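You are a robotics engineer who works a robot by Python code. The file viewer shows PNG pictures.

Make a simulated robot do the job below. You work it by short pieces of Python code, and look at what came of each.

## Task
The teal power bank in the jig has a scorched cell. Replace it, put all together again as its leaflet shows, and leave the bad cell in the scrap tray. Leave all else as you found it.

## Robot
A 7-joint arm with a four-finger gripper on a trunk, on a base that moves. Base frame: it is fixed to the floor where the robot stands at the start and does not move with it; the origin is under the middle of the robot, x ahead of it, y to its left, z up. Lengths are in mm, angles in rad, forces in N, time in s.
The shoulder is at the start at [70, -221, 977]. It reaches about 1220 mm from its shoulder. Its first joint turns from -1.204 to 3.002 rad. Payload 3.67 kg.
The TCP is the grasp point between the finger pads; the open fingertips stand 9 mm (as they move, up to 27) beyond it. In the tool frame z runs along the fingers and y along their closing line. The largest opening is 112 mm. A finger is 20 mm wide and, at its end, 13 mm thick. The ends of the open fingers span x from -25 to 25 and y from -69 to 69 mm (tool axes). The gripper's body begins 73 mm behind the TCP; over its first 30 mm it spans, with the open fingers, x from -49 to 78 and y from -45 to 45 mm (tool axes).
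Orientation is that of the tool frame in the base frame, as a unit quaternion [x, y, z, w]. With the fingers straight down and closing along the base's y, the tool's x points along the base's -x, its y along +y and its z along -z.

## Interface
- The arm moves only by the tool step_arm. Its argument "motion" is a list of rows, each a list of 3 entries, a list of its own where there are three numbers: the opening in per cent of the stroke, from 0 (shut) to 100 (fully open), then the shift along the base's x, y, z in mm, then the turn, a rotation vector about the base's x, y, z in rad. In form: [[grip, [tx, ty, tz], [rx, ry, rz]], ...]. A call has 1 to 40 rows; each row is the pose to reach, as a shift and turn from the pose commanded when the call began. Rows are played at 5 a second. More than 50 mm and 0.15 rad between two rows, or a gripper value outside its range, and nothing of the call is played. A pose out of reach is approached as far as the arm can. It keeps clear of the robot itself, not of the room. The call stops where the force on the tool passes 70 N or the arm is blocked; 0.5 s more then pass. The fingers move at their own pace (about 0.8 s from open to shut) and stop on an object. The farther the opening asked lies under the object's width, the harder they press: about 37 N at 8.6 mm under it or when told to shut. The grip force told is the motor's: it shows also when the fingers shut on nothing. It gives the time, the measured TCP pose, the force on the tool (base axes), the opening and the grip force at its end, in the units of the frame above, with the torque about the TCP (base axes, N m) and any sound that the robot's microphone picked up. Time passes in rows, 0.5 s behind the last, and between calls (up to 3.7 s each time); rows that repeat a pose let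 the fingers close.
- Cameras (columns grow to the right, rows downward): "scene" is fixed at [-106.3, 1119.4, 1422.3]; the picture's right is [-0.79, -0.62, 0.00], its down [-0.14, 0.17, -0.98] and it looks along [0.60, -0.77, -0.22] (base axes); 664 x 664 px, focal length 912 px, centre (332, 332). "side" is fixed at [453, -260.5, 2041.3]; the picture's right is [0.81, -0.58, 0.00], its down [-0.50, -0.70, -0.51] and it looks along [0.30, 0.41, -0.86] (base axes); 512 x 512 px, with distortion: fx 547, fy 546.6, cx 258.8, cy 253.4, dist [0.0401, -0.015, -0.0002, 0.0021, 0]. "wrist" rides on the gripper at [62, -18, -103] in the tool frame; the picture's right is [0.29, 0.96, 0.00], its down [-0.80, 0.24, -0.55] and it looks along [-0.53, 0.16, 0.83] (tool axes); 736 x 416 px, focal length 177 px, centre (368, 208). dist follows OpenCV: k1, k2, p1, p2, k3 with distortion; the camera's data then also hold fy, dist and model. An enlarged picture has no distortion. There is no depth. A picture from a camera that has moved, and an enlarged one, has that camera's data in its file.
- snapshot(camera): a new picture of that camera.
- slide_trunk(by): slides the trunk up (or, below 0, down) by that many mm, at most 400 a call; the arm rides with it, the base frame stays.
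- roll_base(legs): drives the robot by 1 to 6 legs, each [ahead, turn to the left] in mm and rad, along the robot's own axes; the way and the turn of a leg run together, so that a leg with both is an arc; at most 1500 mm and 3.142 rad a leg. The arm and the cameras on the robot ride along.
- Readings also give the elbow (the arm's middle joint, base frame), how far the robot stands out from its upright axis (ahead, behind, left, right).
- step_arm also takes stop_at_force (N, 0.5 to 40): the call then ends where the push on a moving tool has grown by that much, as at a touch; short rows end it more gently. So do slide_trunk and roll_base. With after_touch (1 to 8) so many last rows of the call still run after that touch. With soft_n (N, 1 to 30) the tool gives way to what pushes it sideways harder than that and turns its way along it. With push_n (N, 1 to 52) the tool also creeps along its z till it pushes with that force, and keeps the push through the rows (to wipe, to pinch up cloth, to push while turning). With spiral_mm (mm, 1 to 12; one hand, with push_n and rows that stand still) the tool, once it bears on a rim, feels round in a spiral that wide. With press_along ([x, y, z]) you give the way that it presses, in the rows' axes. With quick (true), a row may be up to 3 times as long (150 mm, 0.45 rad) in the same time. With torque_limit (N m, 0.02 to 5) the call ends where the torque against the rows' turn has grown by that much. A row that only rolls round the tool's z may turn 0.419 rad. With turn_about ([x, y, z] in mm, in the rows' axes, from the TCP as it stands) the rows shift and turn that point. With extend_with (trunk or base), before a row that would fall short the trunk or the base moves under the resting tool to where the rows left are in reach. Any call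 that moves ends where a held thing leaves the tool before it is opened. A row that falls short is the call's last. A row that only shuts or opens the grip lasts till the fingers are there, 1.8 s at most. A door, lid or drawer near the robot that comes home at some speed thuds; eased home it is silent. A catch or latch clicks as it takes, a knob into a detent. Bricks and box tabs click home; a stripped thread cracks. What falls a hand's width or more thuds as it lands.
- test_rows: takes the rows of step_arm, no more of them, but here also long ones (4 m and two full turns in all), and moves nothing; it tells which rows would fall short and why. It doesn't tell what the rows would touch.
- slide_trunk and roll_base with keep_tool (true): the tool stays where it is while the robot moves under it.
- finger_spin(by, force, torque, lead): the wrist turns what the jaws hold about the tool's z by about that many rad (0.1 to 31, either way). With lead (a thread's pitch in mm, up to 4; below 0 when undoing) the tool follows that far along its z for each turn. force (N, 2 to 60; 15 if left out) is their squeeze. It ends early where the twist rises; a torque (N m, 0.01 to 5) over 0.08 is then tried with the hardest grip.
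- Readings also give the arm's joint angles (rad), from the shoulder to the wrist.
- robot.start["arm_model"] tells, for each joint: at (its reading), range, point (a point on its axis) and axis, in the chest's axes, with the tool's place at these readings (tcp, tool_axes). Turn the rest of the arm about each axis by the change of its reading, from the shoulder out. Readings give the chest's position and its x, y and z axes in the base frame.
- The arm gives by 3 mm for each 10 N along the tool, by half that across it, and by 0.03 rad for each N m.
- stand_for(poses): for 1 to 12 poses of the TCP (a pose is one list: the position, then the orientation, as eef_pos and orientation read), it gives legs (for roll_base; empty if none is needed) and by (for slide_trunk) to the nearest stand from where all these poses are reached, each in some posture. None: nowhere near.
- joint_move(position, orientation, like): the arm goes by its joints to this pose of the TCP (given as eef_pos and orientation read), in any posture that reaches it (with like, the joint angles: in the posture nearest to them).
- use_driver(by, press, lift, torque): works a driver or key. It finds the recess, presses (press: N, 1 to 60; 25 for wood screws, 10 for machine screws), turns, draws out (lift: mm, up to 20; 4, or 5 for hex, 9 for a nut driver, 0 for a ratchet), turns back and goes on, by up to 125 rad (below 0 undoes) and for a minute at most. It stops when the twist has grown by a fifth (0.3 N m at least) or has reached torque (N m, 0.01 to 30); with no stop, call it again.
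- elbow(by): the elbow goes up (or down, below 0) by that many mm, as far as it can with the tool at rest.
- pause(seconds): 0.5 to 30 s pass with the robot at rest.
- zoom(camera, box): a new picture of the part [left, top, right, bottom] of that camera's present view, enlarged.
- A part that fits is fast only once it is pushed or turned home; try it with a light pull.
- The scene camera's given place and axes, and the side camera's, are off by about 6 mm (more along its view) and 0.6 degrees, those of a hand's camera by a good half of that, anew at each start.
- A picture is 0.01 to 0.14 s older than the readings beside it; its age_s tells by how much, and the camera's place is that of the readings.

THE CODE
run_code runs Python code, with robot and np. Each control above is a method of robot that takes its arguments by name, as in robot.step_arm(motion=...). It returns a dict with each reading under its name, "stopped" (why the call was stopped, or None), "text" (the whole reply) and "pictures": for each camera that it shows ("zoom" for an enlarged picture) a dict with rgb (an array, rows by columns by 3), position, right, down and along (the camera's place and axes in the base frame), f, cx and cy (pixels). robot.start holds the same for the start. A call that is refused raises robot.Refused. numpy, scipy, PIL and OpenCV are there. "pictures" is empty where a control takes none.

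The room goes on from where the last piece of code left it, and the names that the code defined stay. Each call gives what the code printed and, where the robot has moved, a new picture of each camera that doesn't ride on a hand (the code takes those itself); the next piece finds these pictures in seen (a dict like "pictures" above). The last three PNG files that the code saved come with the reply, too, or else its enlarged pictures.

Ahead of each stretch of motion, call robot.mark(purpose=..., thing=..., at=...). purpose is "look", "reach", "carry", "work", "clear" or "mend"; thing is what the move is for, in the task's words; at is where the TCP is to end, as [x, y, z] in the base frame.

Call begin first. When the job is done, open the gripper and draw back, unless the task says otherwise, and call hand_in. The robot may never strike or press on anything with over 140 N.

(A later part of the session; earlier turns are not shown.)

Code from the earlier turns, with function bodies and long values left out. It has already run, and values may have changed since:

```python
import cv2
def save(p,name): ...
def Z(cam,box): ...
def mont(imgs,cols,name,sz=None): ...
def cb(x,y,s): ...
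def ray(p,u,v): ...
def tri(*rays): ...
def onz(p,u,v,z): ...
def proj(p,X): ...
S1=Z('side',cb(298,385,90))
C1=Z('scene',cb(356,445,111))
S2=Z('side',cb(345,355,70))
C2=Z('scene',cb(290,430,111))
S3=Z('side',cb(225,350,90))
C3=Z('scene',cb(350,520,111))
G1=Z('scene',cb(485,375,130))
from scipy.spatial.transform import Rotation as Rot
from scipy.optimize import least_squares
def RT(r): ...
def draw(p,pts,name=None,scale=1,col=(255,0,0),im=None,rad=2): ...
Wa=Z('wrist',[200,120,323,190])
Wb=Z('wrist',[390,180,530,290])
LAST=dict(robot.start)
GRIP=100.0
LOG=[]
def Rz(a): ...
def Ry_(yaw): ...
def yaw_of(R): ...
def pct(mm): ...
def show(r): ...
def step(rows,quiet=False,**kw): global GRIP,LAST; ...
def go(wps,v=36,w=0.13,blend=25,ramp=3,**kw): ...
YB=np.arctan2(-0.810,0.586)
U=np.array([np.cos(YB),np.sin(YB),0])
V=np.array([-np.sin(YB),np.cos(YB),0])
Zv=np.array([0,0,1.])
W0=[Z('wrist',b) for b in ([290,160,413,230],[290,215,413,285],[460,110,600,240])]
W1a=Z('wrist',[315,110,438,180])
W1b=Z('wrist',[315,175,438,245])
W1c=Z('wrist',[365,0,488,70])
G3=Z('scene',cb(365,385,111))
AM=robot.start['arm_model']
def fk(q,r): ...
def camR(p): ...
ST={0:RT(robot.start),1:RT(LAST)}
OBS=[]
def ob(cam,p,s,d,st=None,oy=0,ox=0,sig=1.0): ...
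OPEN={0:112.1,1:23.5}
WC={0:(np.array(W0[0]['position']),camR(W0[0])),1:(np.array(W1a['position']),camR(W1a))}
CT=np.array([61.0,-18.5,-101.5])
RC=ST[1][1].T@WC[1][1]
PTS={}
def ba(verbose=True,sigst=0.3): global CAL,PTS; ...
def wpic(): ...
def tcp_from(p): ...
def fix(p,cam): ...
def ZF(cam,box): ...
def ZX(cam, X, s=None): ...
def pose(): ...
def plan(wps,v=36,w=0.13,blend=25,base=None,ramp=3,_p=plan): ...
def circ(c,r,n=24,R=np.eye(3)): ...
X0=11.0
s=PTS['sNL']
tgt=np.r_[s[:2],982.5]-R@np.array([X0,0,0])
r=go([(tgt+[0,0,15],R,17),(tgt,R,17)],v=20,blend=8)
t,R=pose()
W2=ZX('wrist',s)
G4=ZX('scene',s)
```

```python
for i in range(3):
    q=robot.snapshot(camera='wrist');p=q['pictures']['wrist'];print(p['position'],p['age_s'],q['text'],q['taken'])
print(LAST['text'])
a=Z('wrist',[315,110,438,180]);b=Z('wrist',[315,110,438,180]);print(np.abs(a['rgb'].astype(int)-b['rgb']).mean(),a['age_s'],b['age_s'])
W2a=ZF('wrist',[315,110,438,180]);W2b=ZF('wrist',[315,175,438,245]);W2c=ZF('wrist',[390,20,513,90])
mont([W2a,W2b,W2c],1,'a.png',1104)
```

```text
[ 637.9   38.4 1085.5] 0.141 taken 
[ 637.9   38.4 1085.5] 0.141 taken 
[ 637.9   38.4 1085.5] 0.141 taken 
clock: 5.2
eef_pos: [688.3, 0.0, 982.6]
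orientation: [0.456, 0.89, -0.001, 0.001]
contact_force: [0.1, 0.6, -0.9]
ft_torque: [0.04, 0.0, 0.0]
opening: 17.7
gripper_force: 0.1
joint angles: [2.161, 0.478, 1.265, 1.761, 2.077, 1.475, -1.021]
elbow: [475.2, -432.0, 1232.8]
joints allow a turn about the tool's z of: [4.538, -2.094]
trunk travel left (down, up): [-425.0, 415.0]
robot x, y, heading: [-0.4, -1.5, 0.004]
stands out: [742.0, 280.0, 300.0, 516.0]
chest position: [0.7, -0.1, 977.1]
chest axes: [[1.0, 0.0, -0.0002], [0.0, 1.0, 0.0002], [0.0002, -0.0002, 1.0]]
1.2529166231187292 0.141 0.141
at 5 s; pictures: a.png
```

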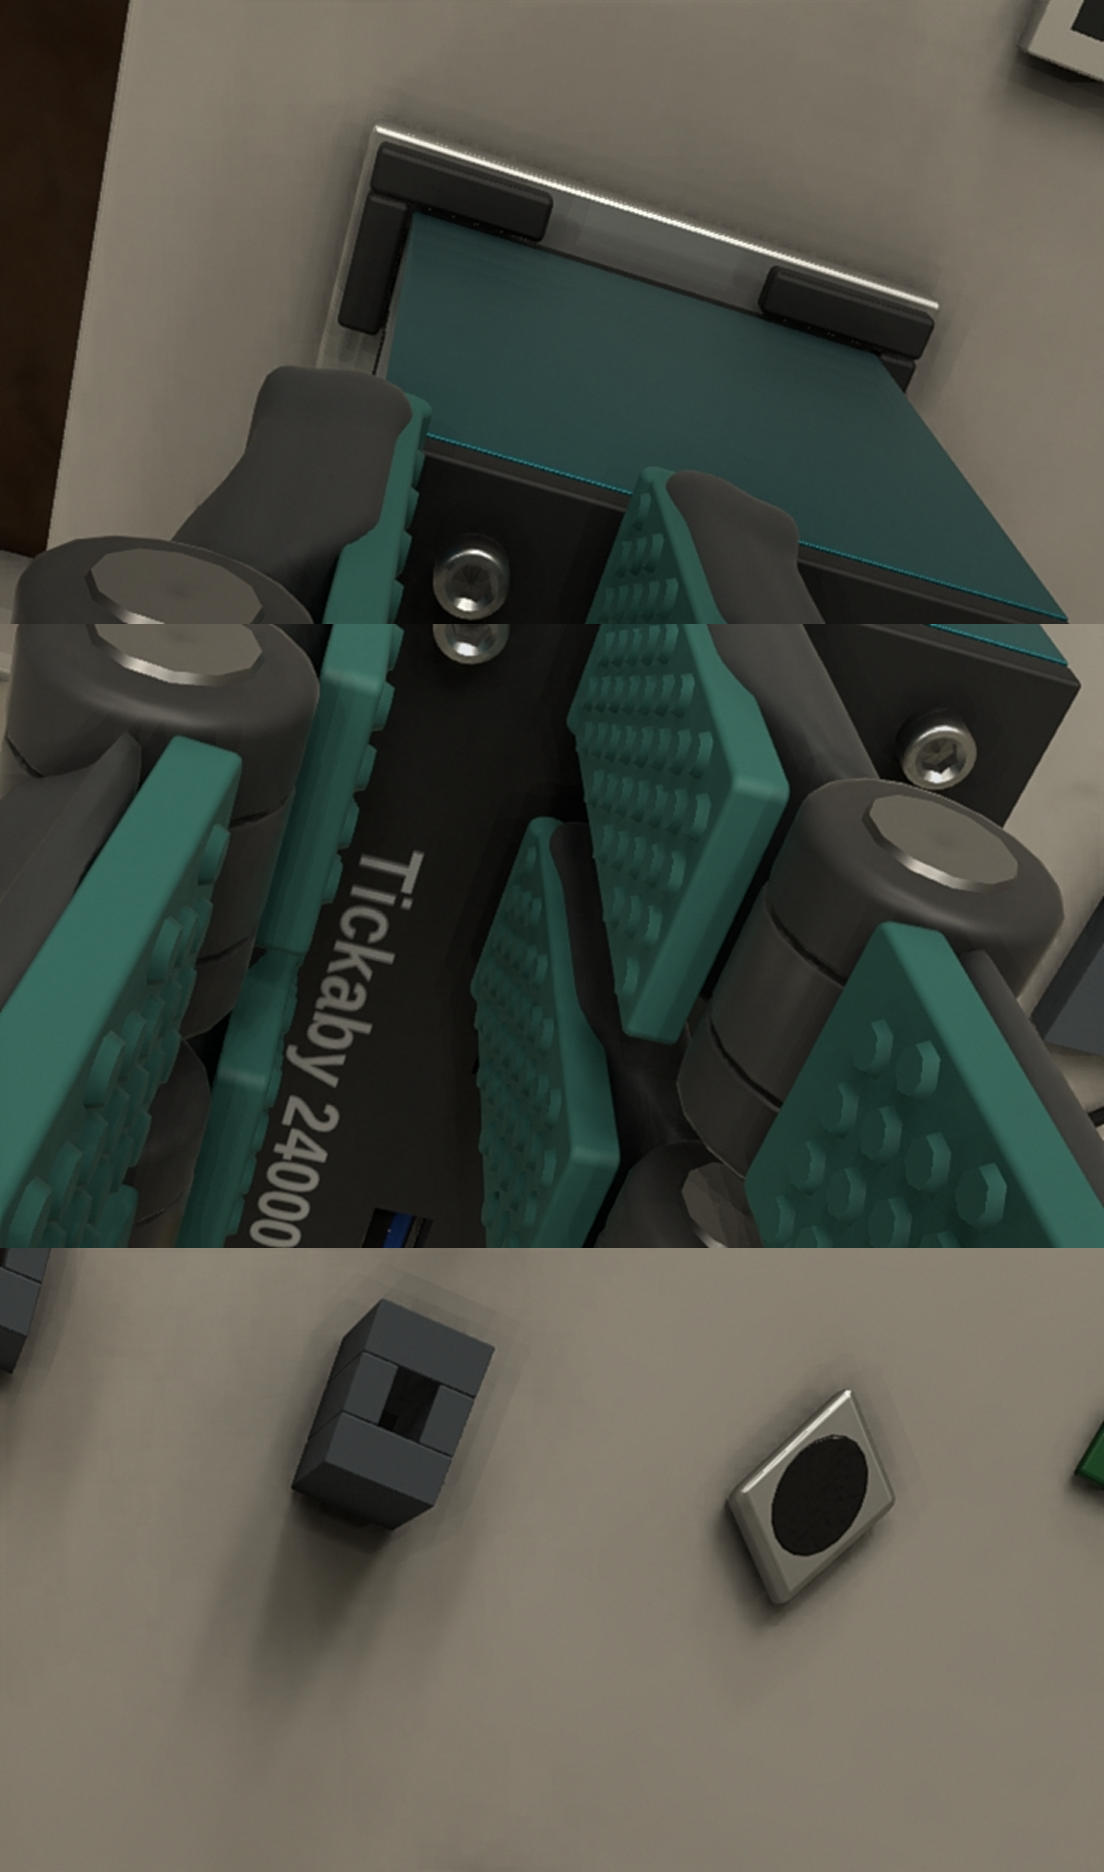

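```python
def raw(p): return p.get('raw',p)
def avgR(*Rs): return Rot.from_matrix(np.array(Rs)).mean().as_matrix()
def est(r,p=None):
    t,R=RT(r);tf,Rf=fk(r['joint angles'],r);p=raw(p) if p is not None else wpic();Rc=camR(p)@RC.T
    return 0.4*t+0.4*tf+0.2*(p['position']-Rc@CT),avgR(R,Rf,Rc)
ST={0:est(robot.start,W0[0]),1:est(LOG[0],W1a),2:est(LAST,W2a)};OPEN={0:112.1,1:26.5,2:17.7}
ob('wrist',raw(W2a),1.5,dict(sNL=(471,582)),2)
ob('wrist',raw(W2a),1.5,{('tip',25,-1):(430,408),('tip',25,1):(642,469),('pin',0,-1):(176,591)},2,sig=4)
ob('wrist',raw(W2b),1.5,dict(sFL=(938,756),lidFL=(1080,686)),2,624)
ob('wrist',raw(W2b),1.5,{('tip',5,1):(567,722),('tip',-5,1):(529,820),('tip',-25,1):(471,987),('pin',0,1):(941,837)},2,624,sig=4)
ob('wrist',raw(W2c),1.5,dict(hFR=(414,1403),btn=(819,1495)),2,1248)
ob('scene',raw(G4),2,{('pin',0,1):(492,335),('pin',0,-1):(831,343)},2)
ob('scene',raw(G4),2,{('tip',25,1):(585,695),('tip',25,-1):(724,699)},2,sig=3)
def ba(verbose=True):
    global CAL,PTS,STF
    names=sorted({o['n'] for o in OBS if isinstance(o['n'],str)});sts=sorted(ST)
    for n in names:
        if n not in PTS:
            rs=[(o['pos'],(lambda d:d/np.linalg.norm(d))(o['R']@np.r_[o['xy'],1])) for o in OBS if o['n']==n]
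            PTS[n]=tri(*rs)[0]
    x0=np.r_[np.zeros(18),[0.3,27,13,-49],np.concatenate([np.r_[np.zeros(6),9 if OPEN[s]>100 else 26,OPEN[s]] for s in sts]),np.concatenate([PTS[n] for n in names])]
    def un(x):
        c={'scene':x[0:6],'side':x[6:12],'wrist':x[12:18]};g=x[18:22];k=22
        ds={s:x[k+8*i:k+8*i+8] for i,s in enumerate(sts)};k+=8*len(sts)
        return c,g,ds,{n:x[k+3*i:k+3*i+3] for i,n in enumerate(names)}
    def tp(ds): return {s:(ST[s][0]+ds[s][:3],Rot.from_rotvec(ds[s][3:6]/1000).as_matrix()@ST[s][1]) for s in sts}
    def res(x):
        c,g,ds,P=un(x);out=[];TP=tp(ds)
        cr={k:Rot.from_rotvec(c[k][3:]/1000).as_matrix() for k in c}
        for o in OBS:
            s=o['st']
            if o['cam']=='wrist':
                tt,Rt=TP[s];pos=tt+Rt@(CT+c['wrist'][:3]);Rc=Rt@RC@cr['wrist']
            else: pos=o['pos']+o['R']@c[o['cam']][:3];Rc=o['R']@cr[o['cam']]
            if isinstance(o['n'],str):X=P[o['n']]
            else:
                k,xx,sd=o['n'];zt,op=ds[s][6:8];L=np.array([xx-0.3*np.sign(xx-15*np.sign(xx)),sd*(op/2+g[0]),zt]) if k=='tip' else np.array([g[1],sd*(op/2+g[2]),zt+g[3]])
                X=TP[s][0]+TP[s][1]@L
            d=Rc.T@(X-pos);out+=list((d[:2]/d[2]-o['xy'])*o['f'])
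        for k,sp,sa in(('scene',6,10),('side',6,10),('wrist',3,6)):out+=list(c[k][:3]/sp)+list(c[k][3:]/sa)
        for s in sts: out+=list(ds[s][:3]/0.5)+list(ds[s][3:6]/1.2)+[(ds[s][7]-OPEN[s])/(2 if s==1 else 0.5),(ds[s][6]-26)/50]
        out+=[(ds[0][6]-8.8)/0.5]
        return np.array(out)
    s=least_squares(res,x0,loss='soft_l1',f_scale=2);c,g,ds,P=un(s.x);PTS.update(P);STF=tp(ds)
    CAL=dict(c=c,dt=np.zeros(3),g=g,ds=ds)
    if verbose:
        print(c,'g',g);[print(k,ds[k],STF[k][0]) for k in ds];e=s.fun[:2*len(OBS)].reshape(-1,2);print('rms',np.sqrt((e**2).mean()))
        for o,ee in zip(OBS,e):
            if np.abs(ee).max()>2.5:print(o['cam'],o['st'],o['n'],ee)
        for n in names:print(n,P[n],'uv %.1f %.1f'%(P[n]@U,P[n]@V))
ba()
t,R=STF[2];print(R.T@(PTS['sNL']-t))
```

```text
{'scene': array([ -3.74,   1.5 ,  -5.76,  -8.83,   7.07, -12.61]), 'side': array([ 0.43, -3.54,  2.92,  0.1 ,  0.42,  0.89]), 'wrist': array([ 2.07,  2.16,  2.15,  1.  , -3.31,  3.39])} g [  0.2   26.54  13.05 -48.75]
0 [  0.16  -0.06  -0.09   0.26  -0.53   0.15   8.74 112.16] [ 407.97  167.91 1085.59]
1 [ 0.14  0.53  0.04  0.12  0.18 -0.36 26.78 27.07] [ 690.24   -7.01 1040.15]
2 [-0.33 -0.54  0.05  0.09  0.04  0.51 26.19 17.6 ] [687.77  -0.75 982.88]
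rms 0.49672342619993826
side None lidNL [ 0.03 -2.94]
big [730.67 215.85 852.87] uv 253.4 718.5
bolt [690.76 -49.91 853.96] uv 445.3 530.4
btn [677.63 147.69 853.94] uv 277.5 635.6
chip [628.59 183.61 852.8 ] uv 219.7 616.9
hFL [620.31 144.61 864.58] uv 246.4 587.3
hFR [643.67 112.45 864.67] uv 286.2 587.4
hNL [584.01 118.42 864.53] uv 246.4 542.6
hNR [607.11  86.32 864.77] uv 285.9 542.5
kshort [890.3 -67.5 852.2] uv 576.5 681.8
ktip [869.71  28.94 852.4 ] uv 486.3 721.6
lidFL [719.37  46.04 952.1 ] uv 384.4 609.8
lidFR [791.47 -53.48 952.09] uv 507.2 609.9
lidNL [666.53   7.72 952.06] uv 384.4 544.6
lidNR [738.72 -92.1  951.8 ] uv 507.6 544.5
org [733.36 107.54 854.58] uv 342.7 657.2
sFL [715.73  32.85 955.73] uv 392.9 599.1
sFR [777.61 -52.73 955.87] uv 498.5 599.1
sNL [680.11   7.21 956.  ] uv 392.8 555.3
sNR [742.   -78.4  955.99] uv 498.4 555.2
wsq [700.77  96.26 856.25] uv 332.8 624.2
[11.01 -1.53 26.86]
at 5 s; pictures: none, as the robot has not moved
```

```python
CMD=[STF[2][0].copy(),STF[2][1].copy()]
def step(rows,quiet=False,**kw):
    global LAST,GRIP
    rows=[[float(g),[float(x) for x in t],[float(x) for x in w]] for g,t,w in rows]
    r=robot.step_arm(motion=rows,**kw); LAST=r; GRIP=rows[-1][0]; LOG.append({k:v for k,v in r.items() if k!='pictures'})
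    e=est(r)
    if r['stopped'] or 'push_n' in kw or 'soft_n' in kw or 'after_touch' in kw: CMD[0],CMD[1]=e
    else:
        dR=Rot.from_rotvec(rows[-1][2]).as_matrix();ta=np.array(kw.get('turn_about',[0,0,0]),float)
        CMD[0]=CMD[0]+np.array(rows[-1][1])+ta-dR@ta;CMD[1]=dR@CMD[1]
    if not quiet:
        show(r);print('   est',e[0],'est-cmd',e[0]-CMD[0],np.round(Rot.from_matrix(e[1]@CMD[1].T).as_rotvec()*1000,0))
        extra=[l for l in r['text'].split('\n') if l.split(':')[0] not in KNOWN]
        if extra:print('   ',extra)
    return r
KNOWN={l.split(':')[0] for l in LAST['text'].split('\n')}
def pose(): return CMD[0].copy(),CMD[1].copy()
robot.mark(purpose='reach',thing='near-left lid screw',at=[686.6,-1.6,979])
d=CMD[1]@np.array([0,-1.53,0])
g=GRIP
rows=[[g,d+[0,0,-z],[0,0,0]] for z in(1.5,2.7,3.5,4.1,4.7,5.3,5.9,6.5)]
r=step(rows,stop_at_force=2.5)
print(r['text'])
```

```text
t 6.9 pos [685.3  -3.4 979. ] yaw -0.947 z [    1.    -3. -1000.] F [0.4, 0.1, 0.9] T [0.0, -0.02, 0.01] open 17.7 gf 0.1 j7 -1.018 STOP: stopped in row 6: the force on the tool changed by as much as was asked; the commanded pose now lies on the row's line, as far along as the tool got []
   est [685.28  -2.63 979.73] est-cmd [0. 0. 0.] [0. 0. 0.]
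    ["stopped in row 6: the force on the tool changed by as much as was asked; the commanded pose now lies on the row's line, as far along as the tool got"]
clock: 6.9
eef_pos: [685.3, -3.4, 979.0]
orientation: [0.456, 0.89, -0.001, 0.001]
contact_force: [0.4, 0.1, 0.9]
ft_torque: [0.0, -0.02, 0.01]
opening: 17.7
gripper_force: 0.1
joint angles: [2.161, 0.483, 1.264, 1.772, 2.073, 1.47, -1.018]
elbow: [472.3, -431.4, 1235.6]
joints allow a turn about the tool's z of: [4.538, -2.094]
trunk travel left (down, up): [-425.0, 415.0]
robot x, y, heading: [-0.4, -1.5, 0.004]
stands out: [740.0, 280.0, 300.0, 518.0]
chest position: [0.6, -0.2, 977.1]
chest axes: [[1.0, 0.0, -0.0001], [0.0, 1.0, 0.0003], [0.0001, -0.0003, 1.0]]
stopped in row 6: the force on the tool changed by as much as was asked; the commanded pose now lies on the row's line, as far along as the tool got
at 7 s; pictures: scene, side
```

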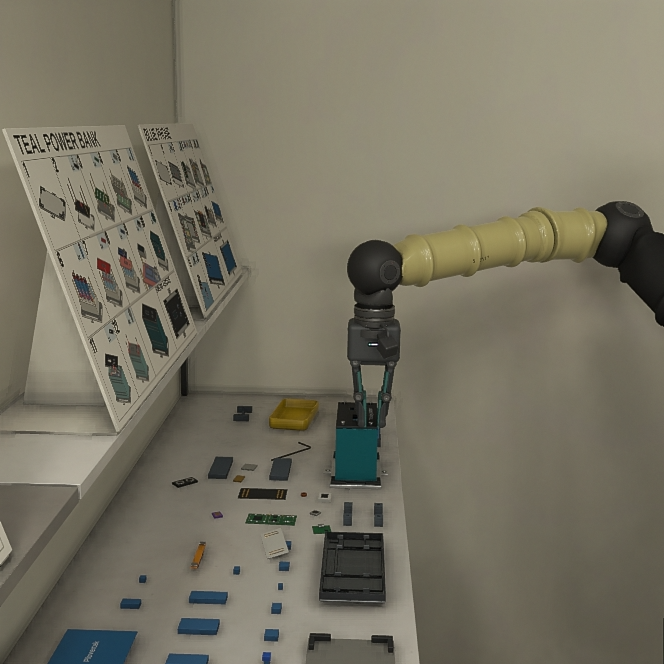

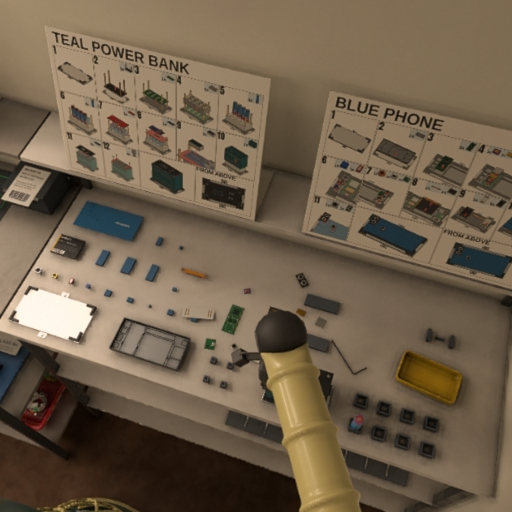

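```python
def toolcam(p):
    q=dict(raw(p));c=CAL['c']['wrist'];q['position']=CT+c[:3];q['right'],q['down'],q['along']=(RC@Rot.from_rotvec(c[3:]/1000).as_matrix()).T;return q
def worldcam(p,tR=None):
    t,R=tR or pose();q=toolcam(p)
    q['position']=t+R@q['position']
    for k in('right','down','along'):q[k]=R@q[k]
    return q
def ZT(X,s=123):
    p=toolcam(wpic());u,v=proj(p,X);h=s*416/736;u=np.clip(u,s/2,736-s/2);v=np.clip(v,h/2,416-h/2);return toolcam(Z('wrist',[u-s/2,v-h/2,u+s/2,v+h/2]))
def ortho(p,c,ax,ay,w,h,ppm):
    xs=(np.arange(int(w*ppm))+.5)/ppm-w/2;ys=(np.arange(int(h*ppm))+.5)/ppm-h/2
    X=np.array(c,float)+xs[None,:,None]*np.array(ax)+ys[:,None,None]*np.array(ay)
    d=X-p['position'];z=d@p['along'];u=p['cx']+p['f']*(d@p['right'])/z-.5;v=p['cy']+p['f']*(d@p['down'])/z-.5
    return cv2.remap(p['rgb'],u.astype(np.float32),v.astype(np.float32),cv2.INTER_CUBIC)
def grid(im,ppm,stepmm=1,big=5,col=(255,255,0),gain=1.0):
    im=np.clip(im.astype(float)*gain,0,255).astype(np.uint8);h,w=im.shape[:2]
    for i in range(-int(w/2/ppm/stepmm),int(w/2/ppm/stepmm)+1):
        for j in range(-int(h/2/ppm/stepmm),int(h/2/ppm/stepmm)+1):
            x=int(round(w/2+i*stepmm*ppm-.5));y=int(round(h/2+j*stepmm*ppm-.5))
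            if 0<=x<w and 0<=y<h:
                if i==0 and j==0: cv2.drawMarker(im,(x,y),(255,0,0),cv2.MARKER_CROSS,11,1)
                elif i%big==0 and j%big==0: cv2.drawMarker(im,(x,y),col,cv2.MARKER_CROSS,5,1)
                elif i%big==0 or j%big==0: im[y,x]=col
    return im
def headview(z=22.5,x0=None):
    x0=X0 if x0 is None else x0
    p=ZT([x0,0,z]);return grid(ortho(p,[x0,0,z],[0,1,0],[-1,0,0],24,20,25),25,gain=1.5)
def sceneview(X,w=60,h=40,ppm=12):
    p=ZX('scene',X);return grid(ortho(p,X,-V,-Zv,w,h,ppm),ppm,gain=1.4)
mont([headview(),sceneview(PTS['sNL'],40,30,16)],2,'a.png')
```

```text
at 7 s; pictures: a.png
```

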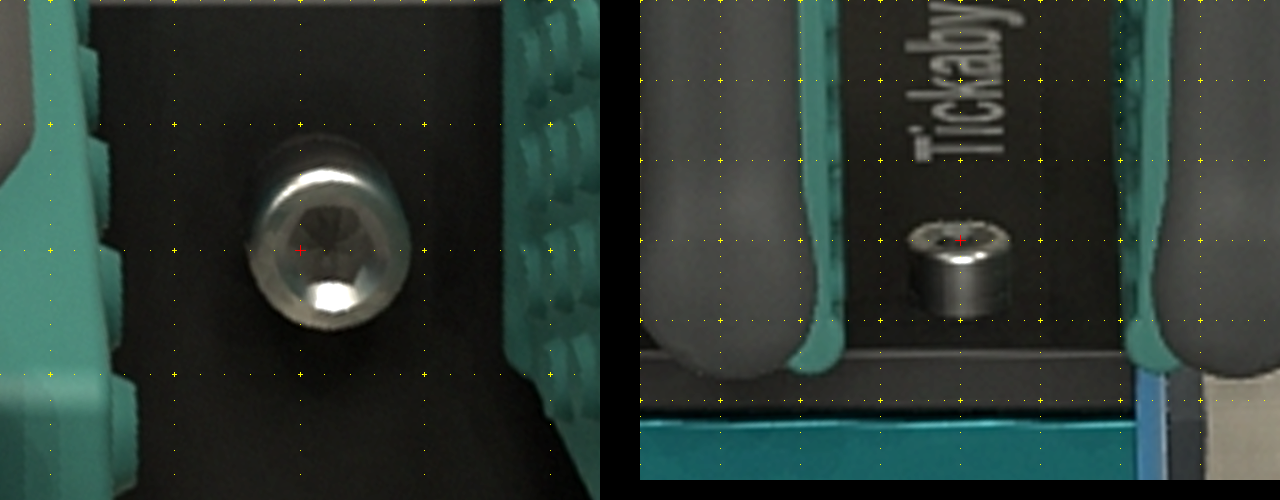

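```python
d=CMD[1]@np.array([0,1.3,0])+[0,0,0.5]
CMD[0]=np.r_[PTS['sNL'][:2],978.9]-CMD[1]@np.array([X0,1.3,0])
r=step([[pct(12),d,[0,0,0]]]*2)
mont([headview(),sceneview(PTS['sNL'],40,30,16)],2,'a.png')
```

```text
t 7.4 pos [686.1  -0.9 980.4] yaw -0.947 z [    2.    -1. -1000.] F [-0.9, 0.6, -0.4] T [0.01, 0.03, -0.01] open 12.3 gf 0.0 j7 -1.016   []
   est [686.43  -1.12 980.5 ] est-cmd [-0.12  0.59  1.07] [ 1.  0. -1.]
at 7 s; pictures: scene, side, a.png
```

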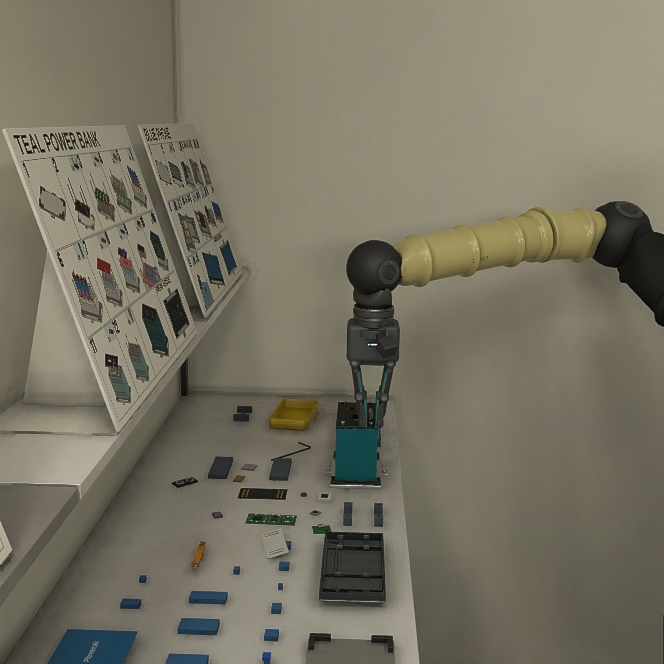

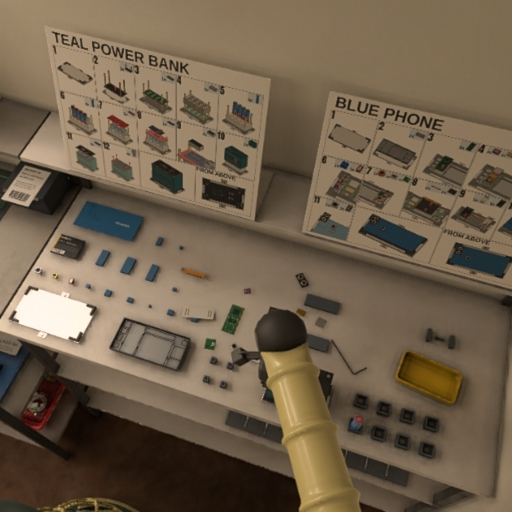

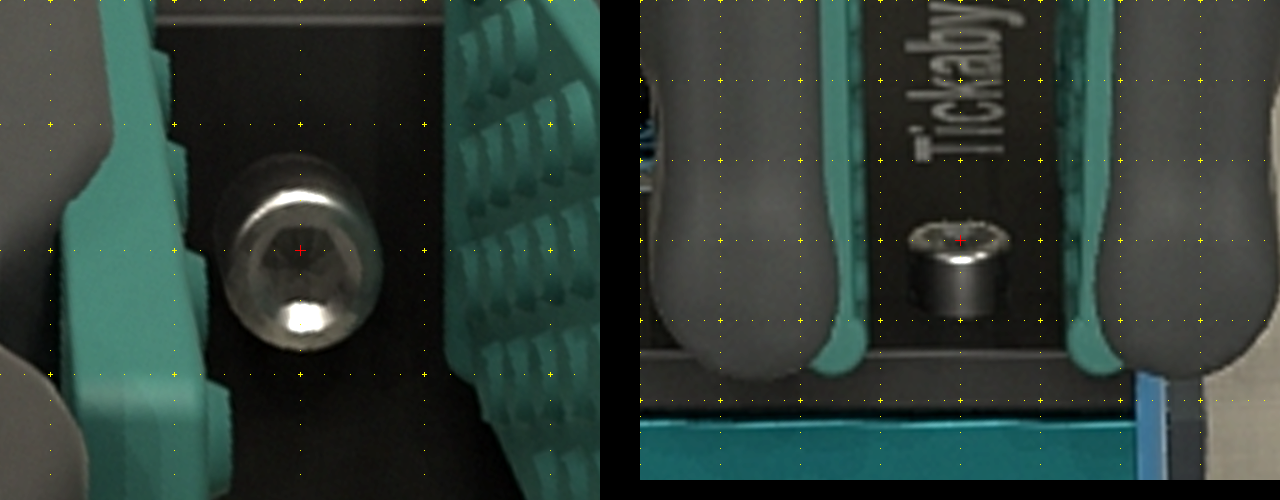

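```python
X0=10.0
robot.mark(purpose='work',thing='near-left lid screw',at=CMD[0].tolist())
h0=headview()
r=step([[0,[0,0,0],[0,0,0]]]*2)
h1=headview()
F=np.array(r['contact_force'])
if np.linalg.norm(F)<10:
    ta=(CMD[1]@np.array([X0,0.0,0])).tolist()
    r=step([[0,[0,0,0],[0,0,a]] for a in(0.05,0.12,0.2)],turn_about=ta)
mont([h1,headview(),sceneview(PTS['sNL'],40,30,16)],3,'a.png')
```

```text
t 8.2 pos [684.1  -1.  980.6] yaw -0.947 z [    2.    -1. -1000.] F [0.4, -1.7, 4.0] T [-0.01, 0.02, -0.01] open 0.1 gf 29.6 j7 -1.018   []
   est [685.02  -1.05 981.41] est-cmd [-1.54  0.66  1.98] [ 1.  0. -1.]
    ['mean force: [-0.42, -0.83, 2.29]']
t 9.1 pos [686.5  -0.1 980.3] yaw -0.743 z [   -3.    -1. -1000.] F [-1.2, 0.3, 3.2] T [0.02, 0.02, 0.03] open 0.1 gf 29.4 j7 -1.211   []
   est [687.26  -0.14 980.87] est-cmd [-0.78  0.24  1.44] [2. 5. 2.]
at 9 s; pictures: scene, side, a.png
```

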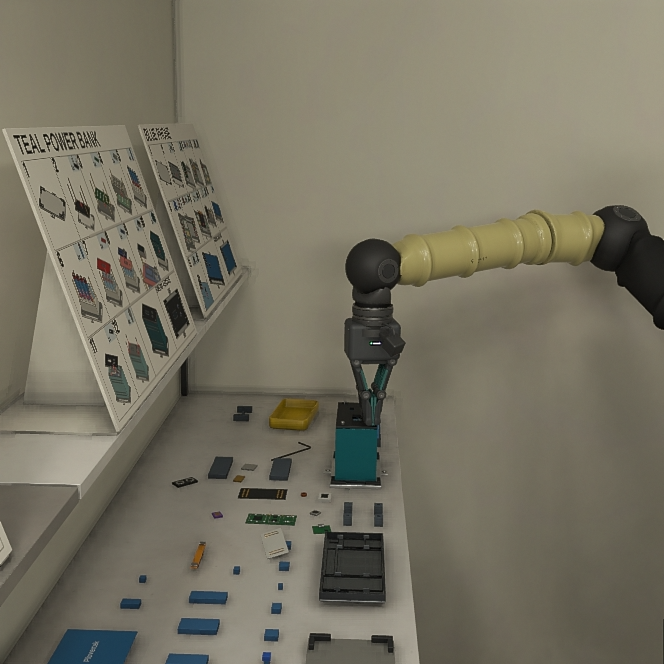

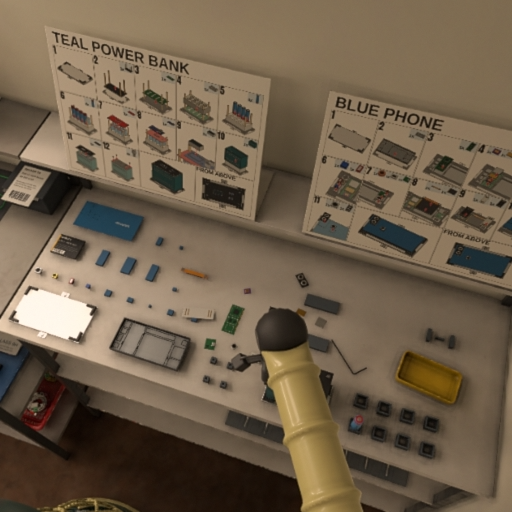

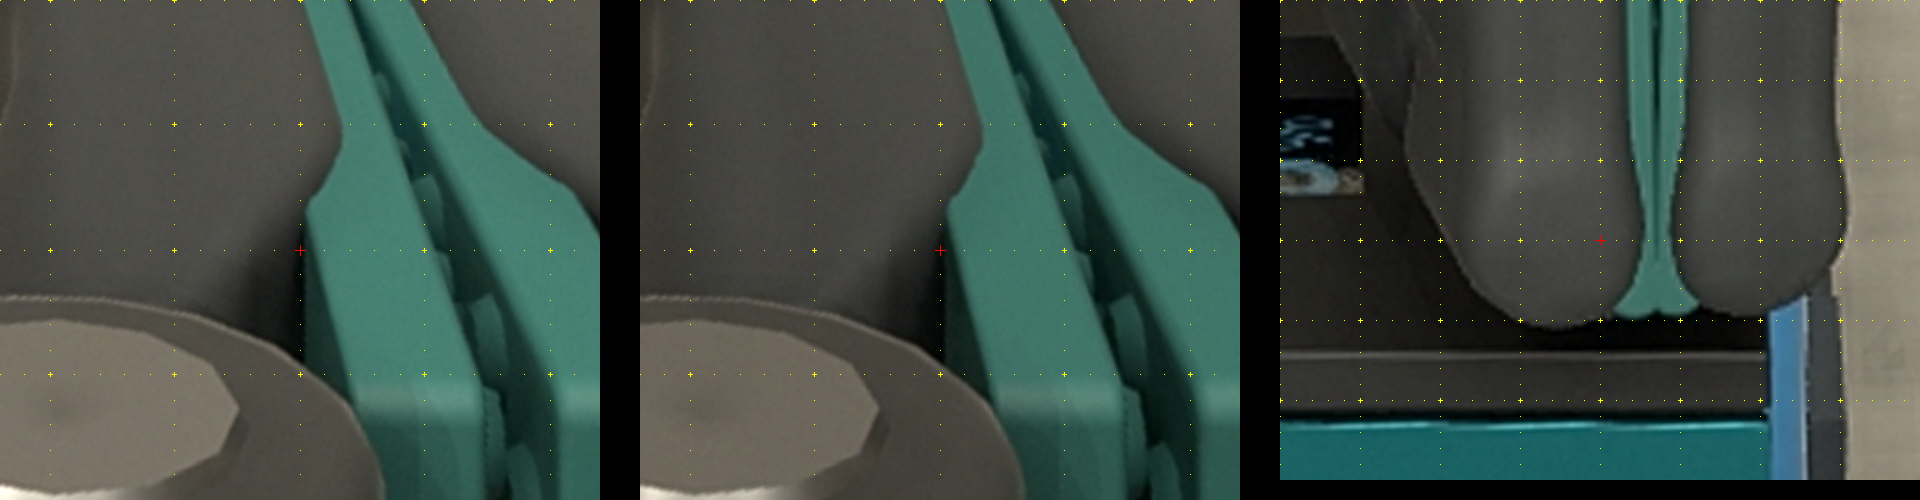

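```python
robot.mark(purpose='mend',thing='near-left lid screw',at=(CMD[0]-[0,0,1]).tolist())
r=step([[pct(12),[0,0,0],[0,0,0]],[pct(12),[0,0,-0.7],[0,0,0]],[pct(12),[0,0,-1.2],[0,0,0]],[pct(12),[0,0,-1.2],[0,0,0]],[pct(12),[0,0,-1.2],[0,0,0]]])
mont([h0,headview(),sceneview(PTS['sNL'],40,30,16)],3,'a.png')
```

```text
t 10.5 pos [688.1   0.2 978.5] yaw -0.743 z [   -3.    -1. -1000.] F [0.0, -0.4, 0.8] T [0.0, -0.01, 0.05] open 12.0 gf 0.1 j7 -1.213   []
   est [687.75   0.62 979.05] est-cmd [-0.3   1.01  0.82] [2. 5. 3.]
    ['mean force: [0.2, 0.14, 0.29]']
at 11 s; pictures: scene, side, a.png
```

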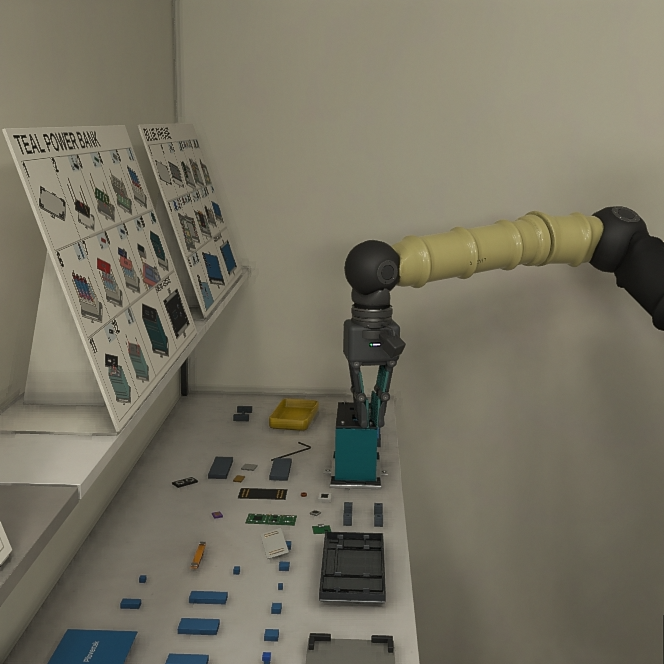

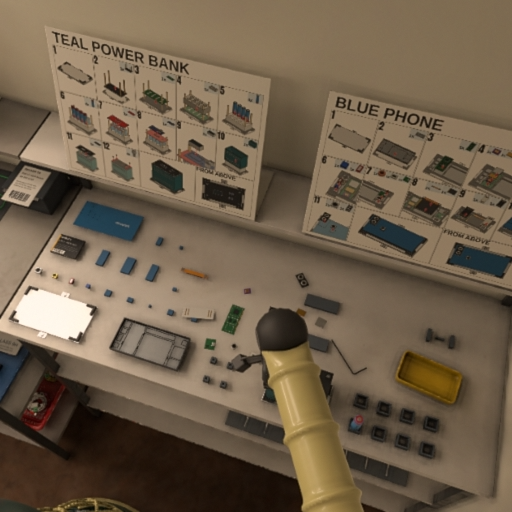

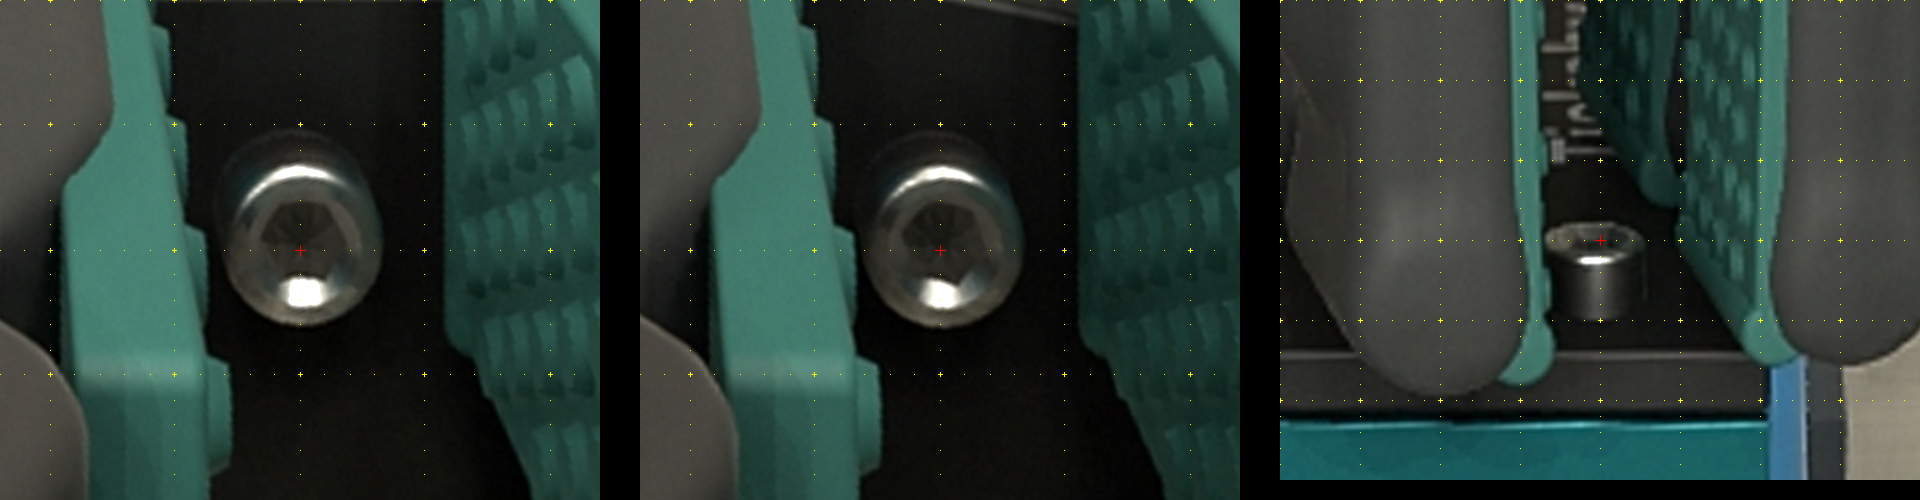

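```python
r=step([[pct(7.5),[0,0,-0.6],[0,0,0]],[pct(3.5),[0,0,-1.0],[0,0,0]],[pct(3.5),[0,0,-1.0],[0,0,0]],[pct(3.5),[0,0,-1.0],[0,0,0]],[pct(3.5),[0,0,-1.0],[0,0,0]]])
mont([headview(),sceneview(PTS['sNL'],40,30,16)],3,'a.png')
```

```text
t 12.3 pos [687.1  -0.  977.6] yaw -0.741 z [   -2.     1. -1000.] F [0.7, 0.7, 2.4] T [0.02, -0.01, 0.0] open 6.3 gf 22.6 j7 -1.211   []
   est [687.31   0.7  978.21] est-cmd [-0.73  1.08  0.98] [3. 4. 3.]
    ['mean force: [-0.17, 0.84, 2.95]']
at 12 s; pictures: scene, side, a.png
```

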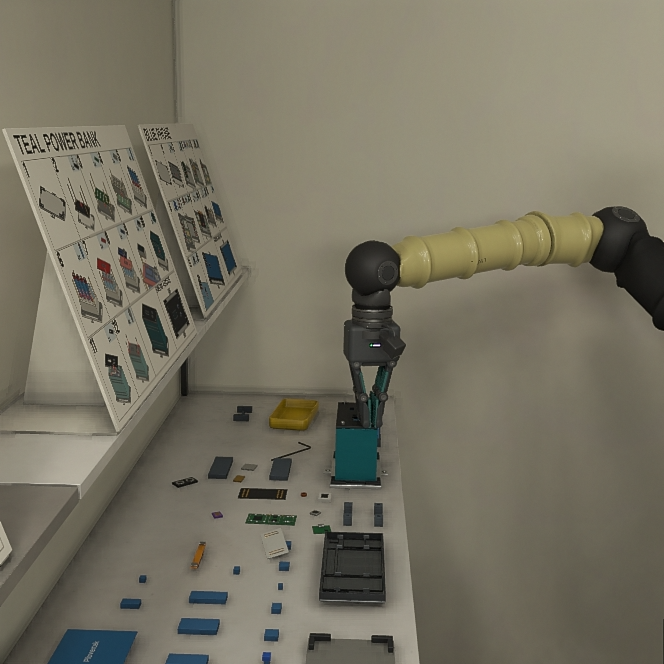

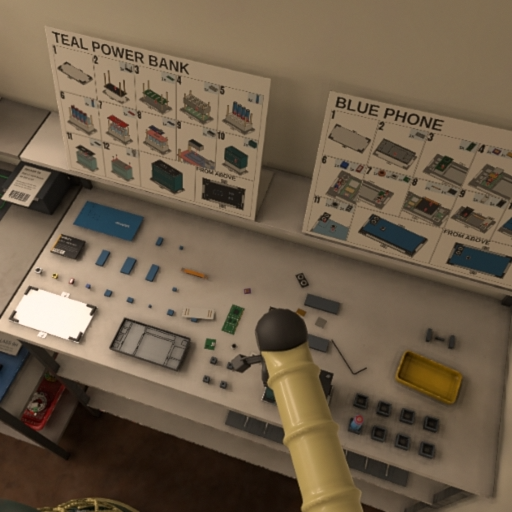

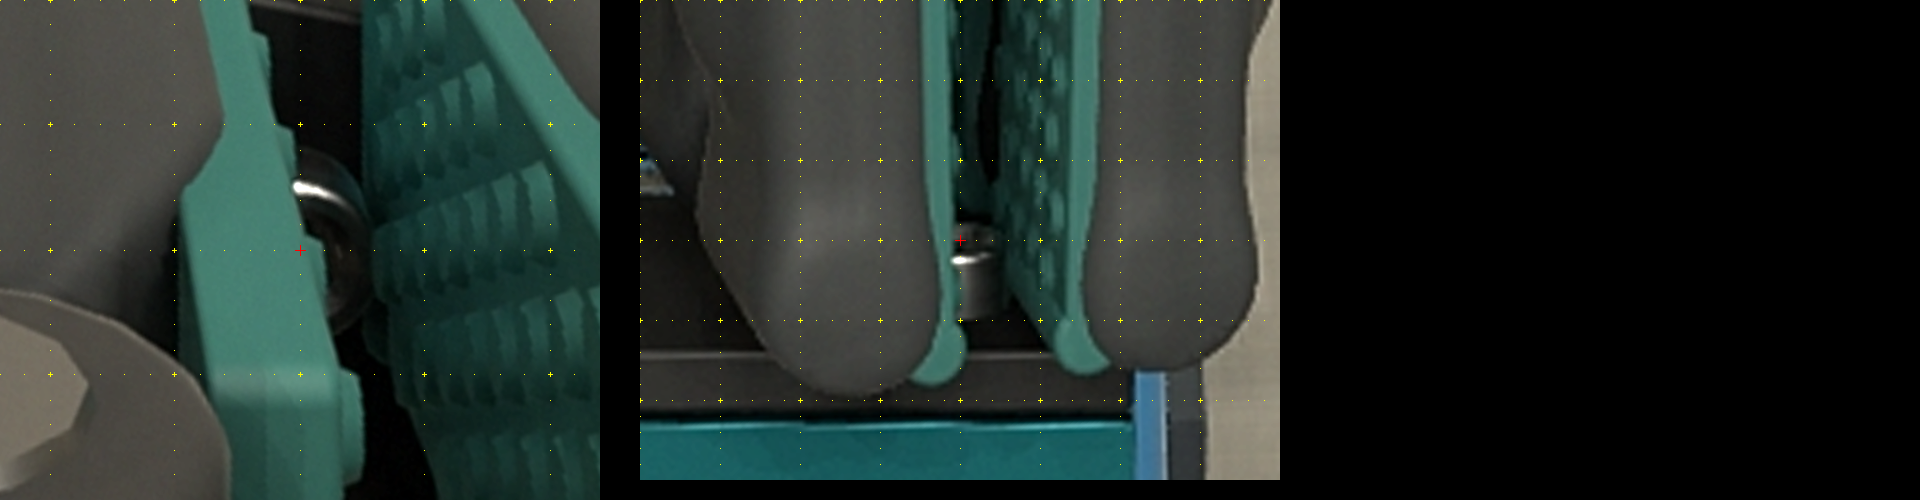

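```python
robot.mark(purpose='work',thing='near-left lid screw',at=CMD[0].tolist())
g=pct(3.5)
def turn(angles,g,x0=None,dz=0,y0=0,**kw):
    ta=(CMD[1]@np.array([X0 if x0 is None else x0,y0,0])).tolist()
    return step([[g,[0,0,dz*a/angles[-1]],[0,0,a]] for a in angles],turn_about=ta,**kw)
r=turn([0.05,0.12],g,9.7)
r=turn([0.1,0.24,0.38,0.48],g,9.7)
mont([headview(),sceneview(PTS['sNL'],40,30,16)],2,'a.png')
```

```text
t 13.0 pos [688.3   1.  977.7] yaw -0.624 z [   -1.     3. -1000.] F [-3.4, -0.1, 5.3] T [-0.01, 0.1, 0.04] open 6.3 gf 21.7 j7 -1.325   []
   est [688.11   1.47 978.3 ] est-cmd [-0.67  0.95  1.07] [5. 4. 1.]
t 14.1 pos [689.6   4.6 977.5] yaw -0.148 z [    0.     2. -1000.] F [-0.3, -2.5, 3.5] T [-0.06, 0.05, 0.03] open 6.0 gf 21.6 j7 -1.78   []
   est [689.59   5.17 978.46] est-cmd [-0.92  0.37  1.23] [ 3.  4. -2.]
at 14 s; pictures: scene, side, a.png
```

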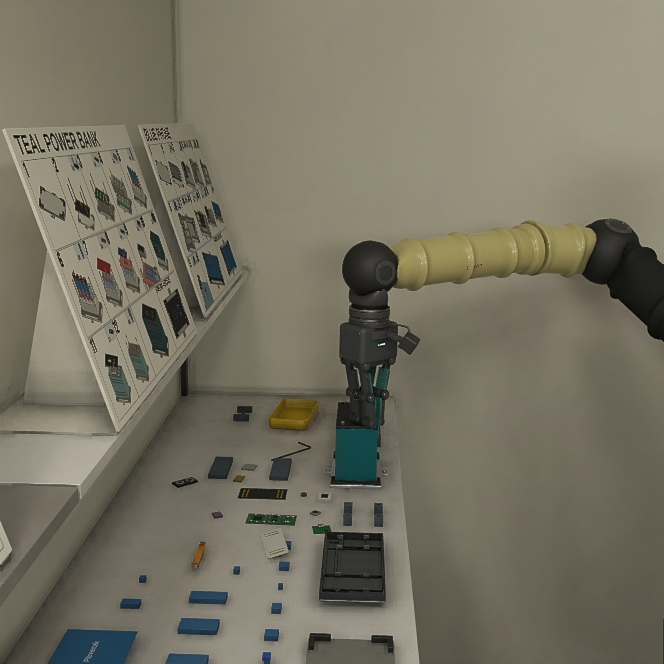

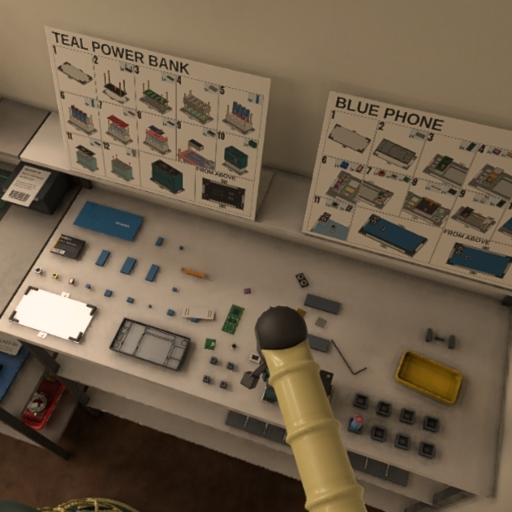

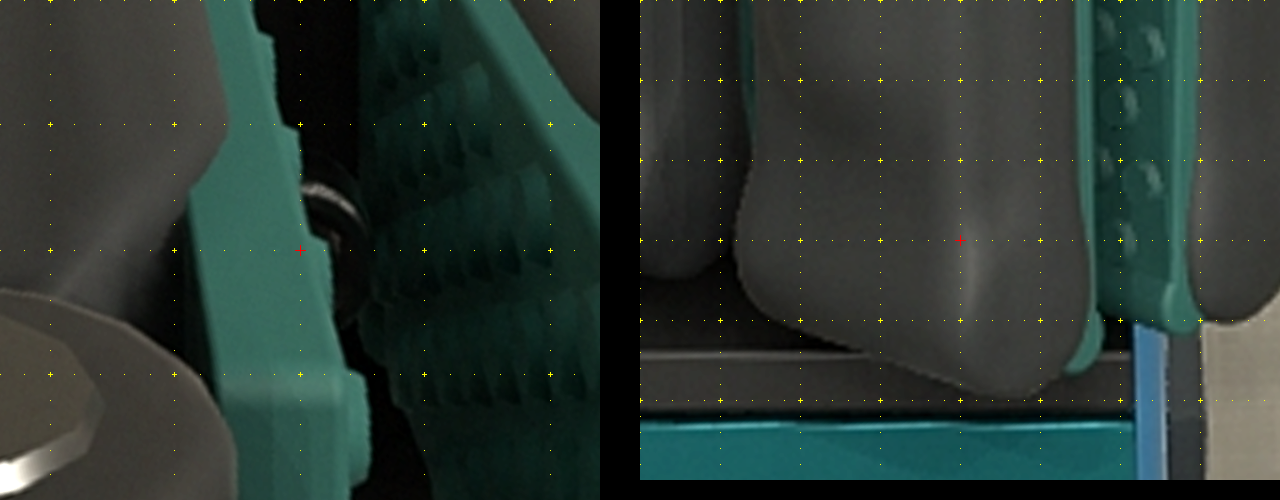

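```python
r=step([[pct(13),[0,0,1.3],[0,0,0]]]*2)
a=headview()
p=ZT([X0,0,22.5]);b=ortho(p,[X0,0,22.5],[0,1,0],[-1,0,0],12,10,50)
mont([a,np.clip(b*2.5,0,255).astype(np.uint8)],2,'a.png')
```

```text
t 14.7 pos [689.7   4.8 978. ] yaw -0.146 z [    0.     2. -1000.] F [-0.1, 0.1, 1.4] T [0.0, 0.0, -0.04] open 12.5 gf 0.0 j7 -1.782   []
   est [689.65   5.36 978.77] est-cmd [-0.87  0.56  0.24] [ 3.  4. -0.]
at 15 s; pictures: scene, side, a.png
```

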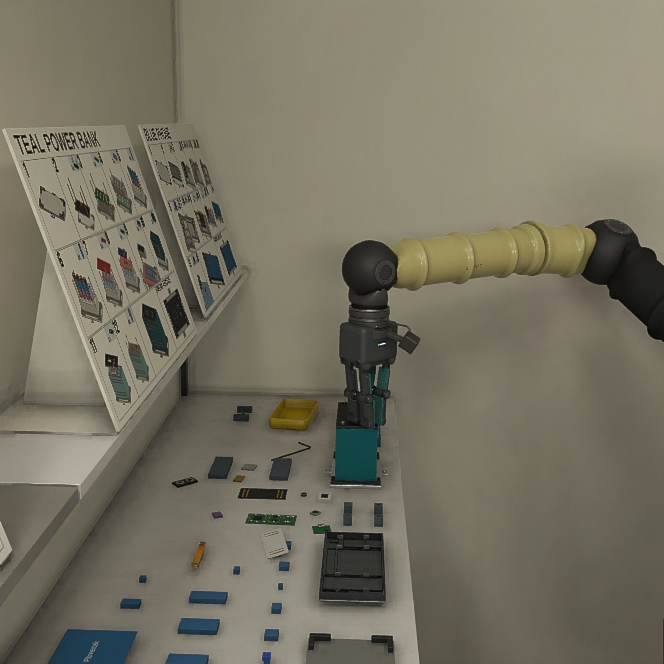

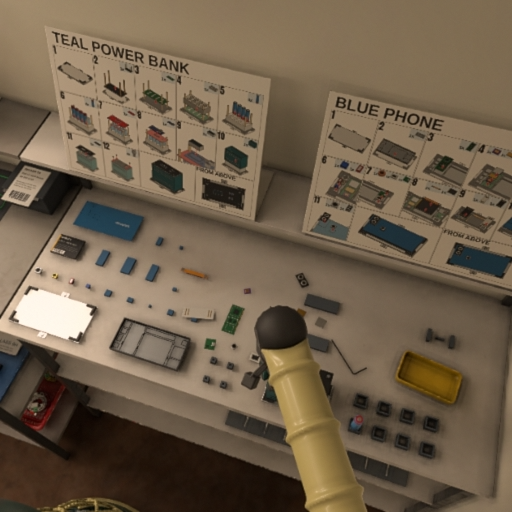

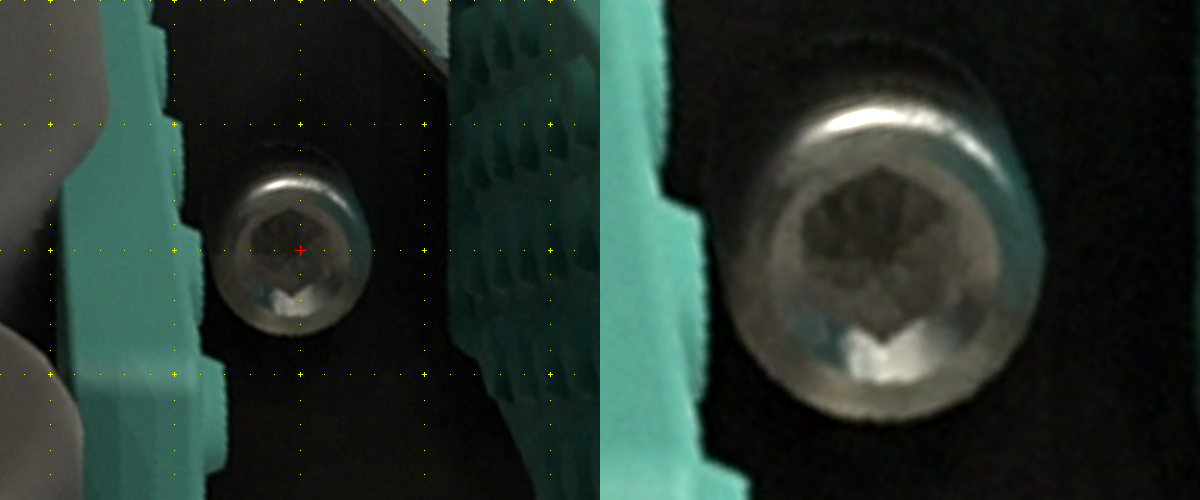

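```python
def benchview(p,tR,X,w=10,ppm=40,gain=2):
    q=worldcam(p,tR);return np.clip(ortho(q,X,U,-V,w,w,ppm)*float(gain),0,255).astype(np.uint8)
t,R=pose();X=t+R@np.array([9.7,-0.3,22.5])
mont([benchview(W1a,STF[1],PTS['sNL']),benchview(W2,STF[2],PTS['sNL']),benchview(p,(t,R),X),benchview(W1a,STF[1],PTS['sFL'])],4,'a.png')
```

```text
at 15 s; pictures: a.png
```

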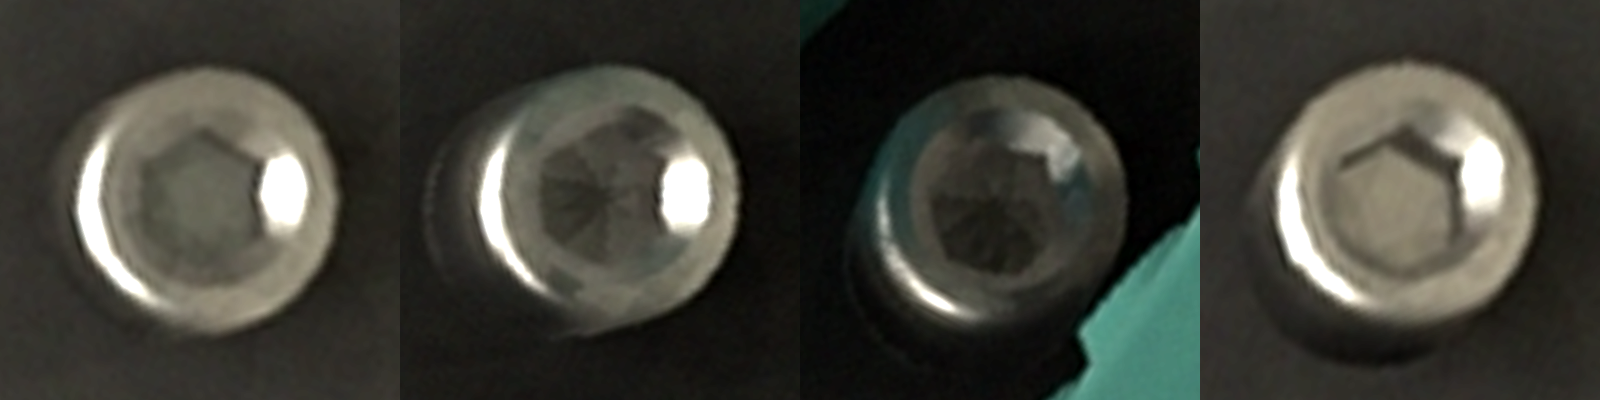

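```python
def prof(total,vmax,ramp=2):
    n=int(np.ceil(abs(total)/vmax))+ramp
    vel=np.array([min(1,(i+1)/(ramp+1),(n-i)/(ramp+1)) for i in range(n)]);return np.cumsum(vel)/vel.sum()*total
X0=9.7
A=prof(-4.7,0.4)
ta=CMD[1]@np.array([X0,-0.3,0])
rows=[[pct(13),(ta-Rz(a)@ta+[0,0,0.7]).tolist(),[0,0,float(a)]] for a in A]
print(A,robot.test_rows(motion=rows)['text'])
```

```text
[-0.13 -0.39 -0.78 -1.18 -1.57 -1.96 -2.35 -2.74 -3.13 -3.53 -3.92 -4.31 -4.57 -4.7 ] every row is in reach
at 15 s; pictures: scene, side
```

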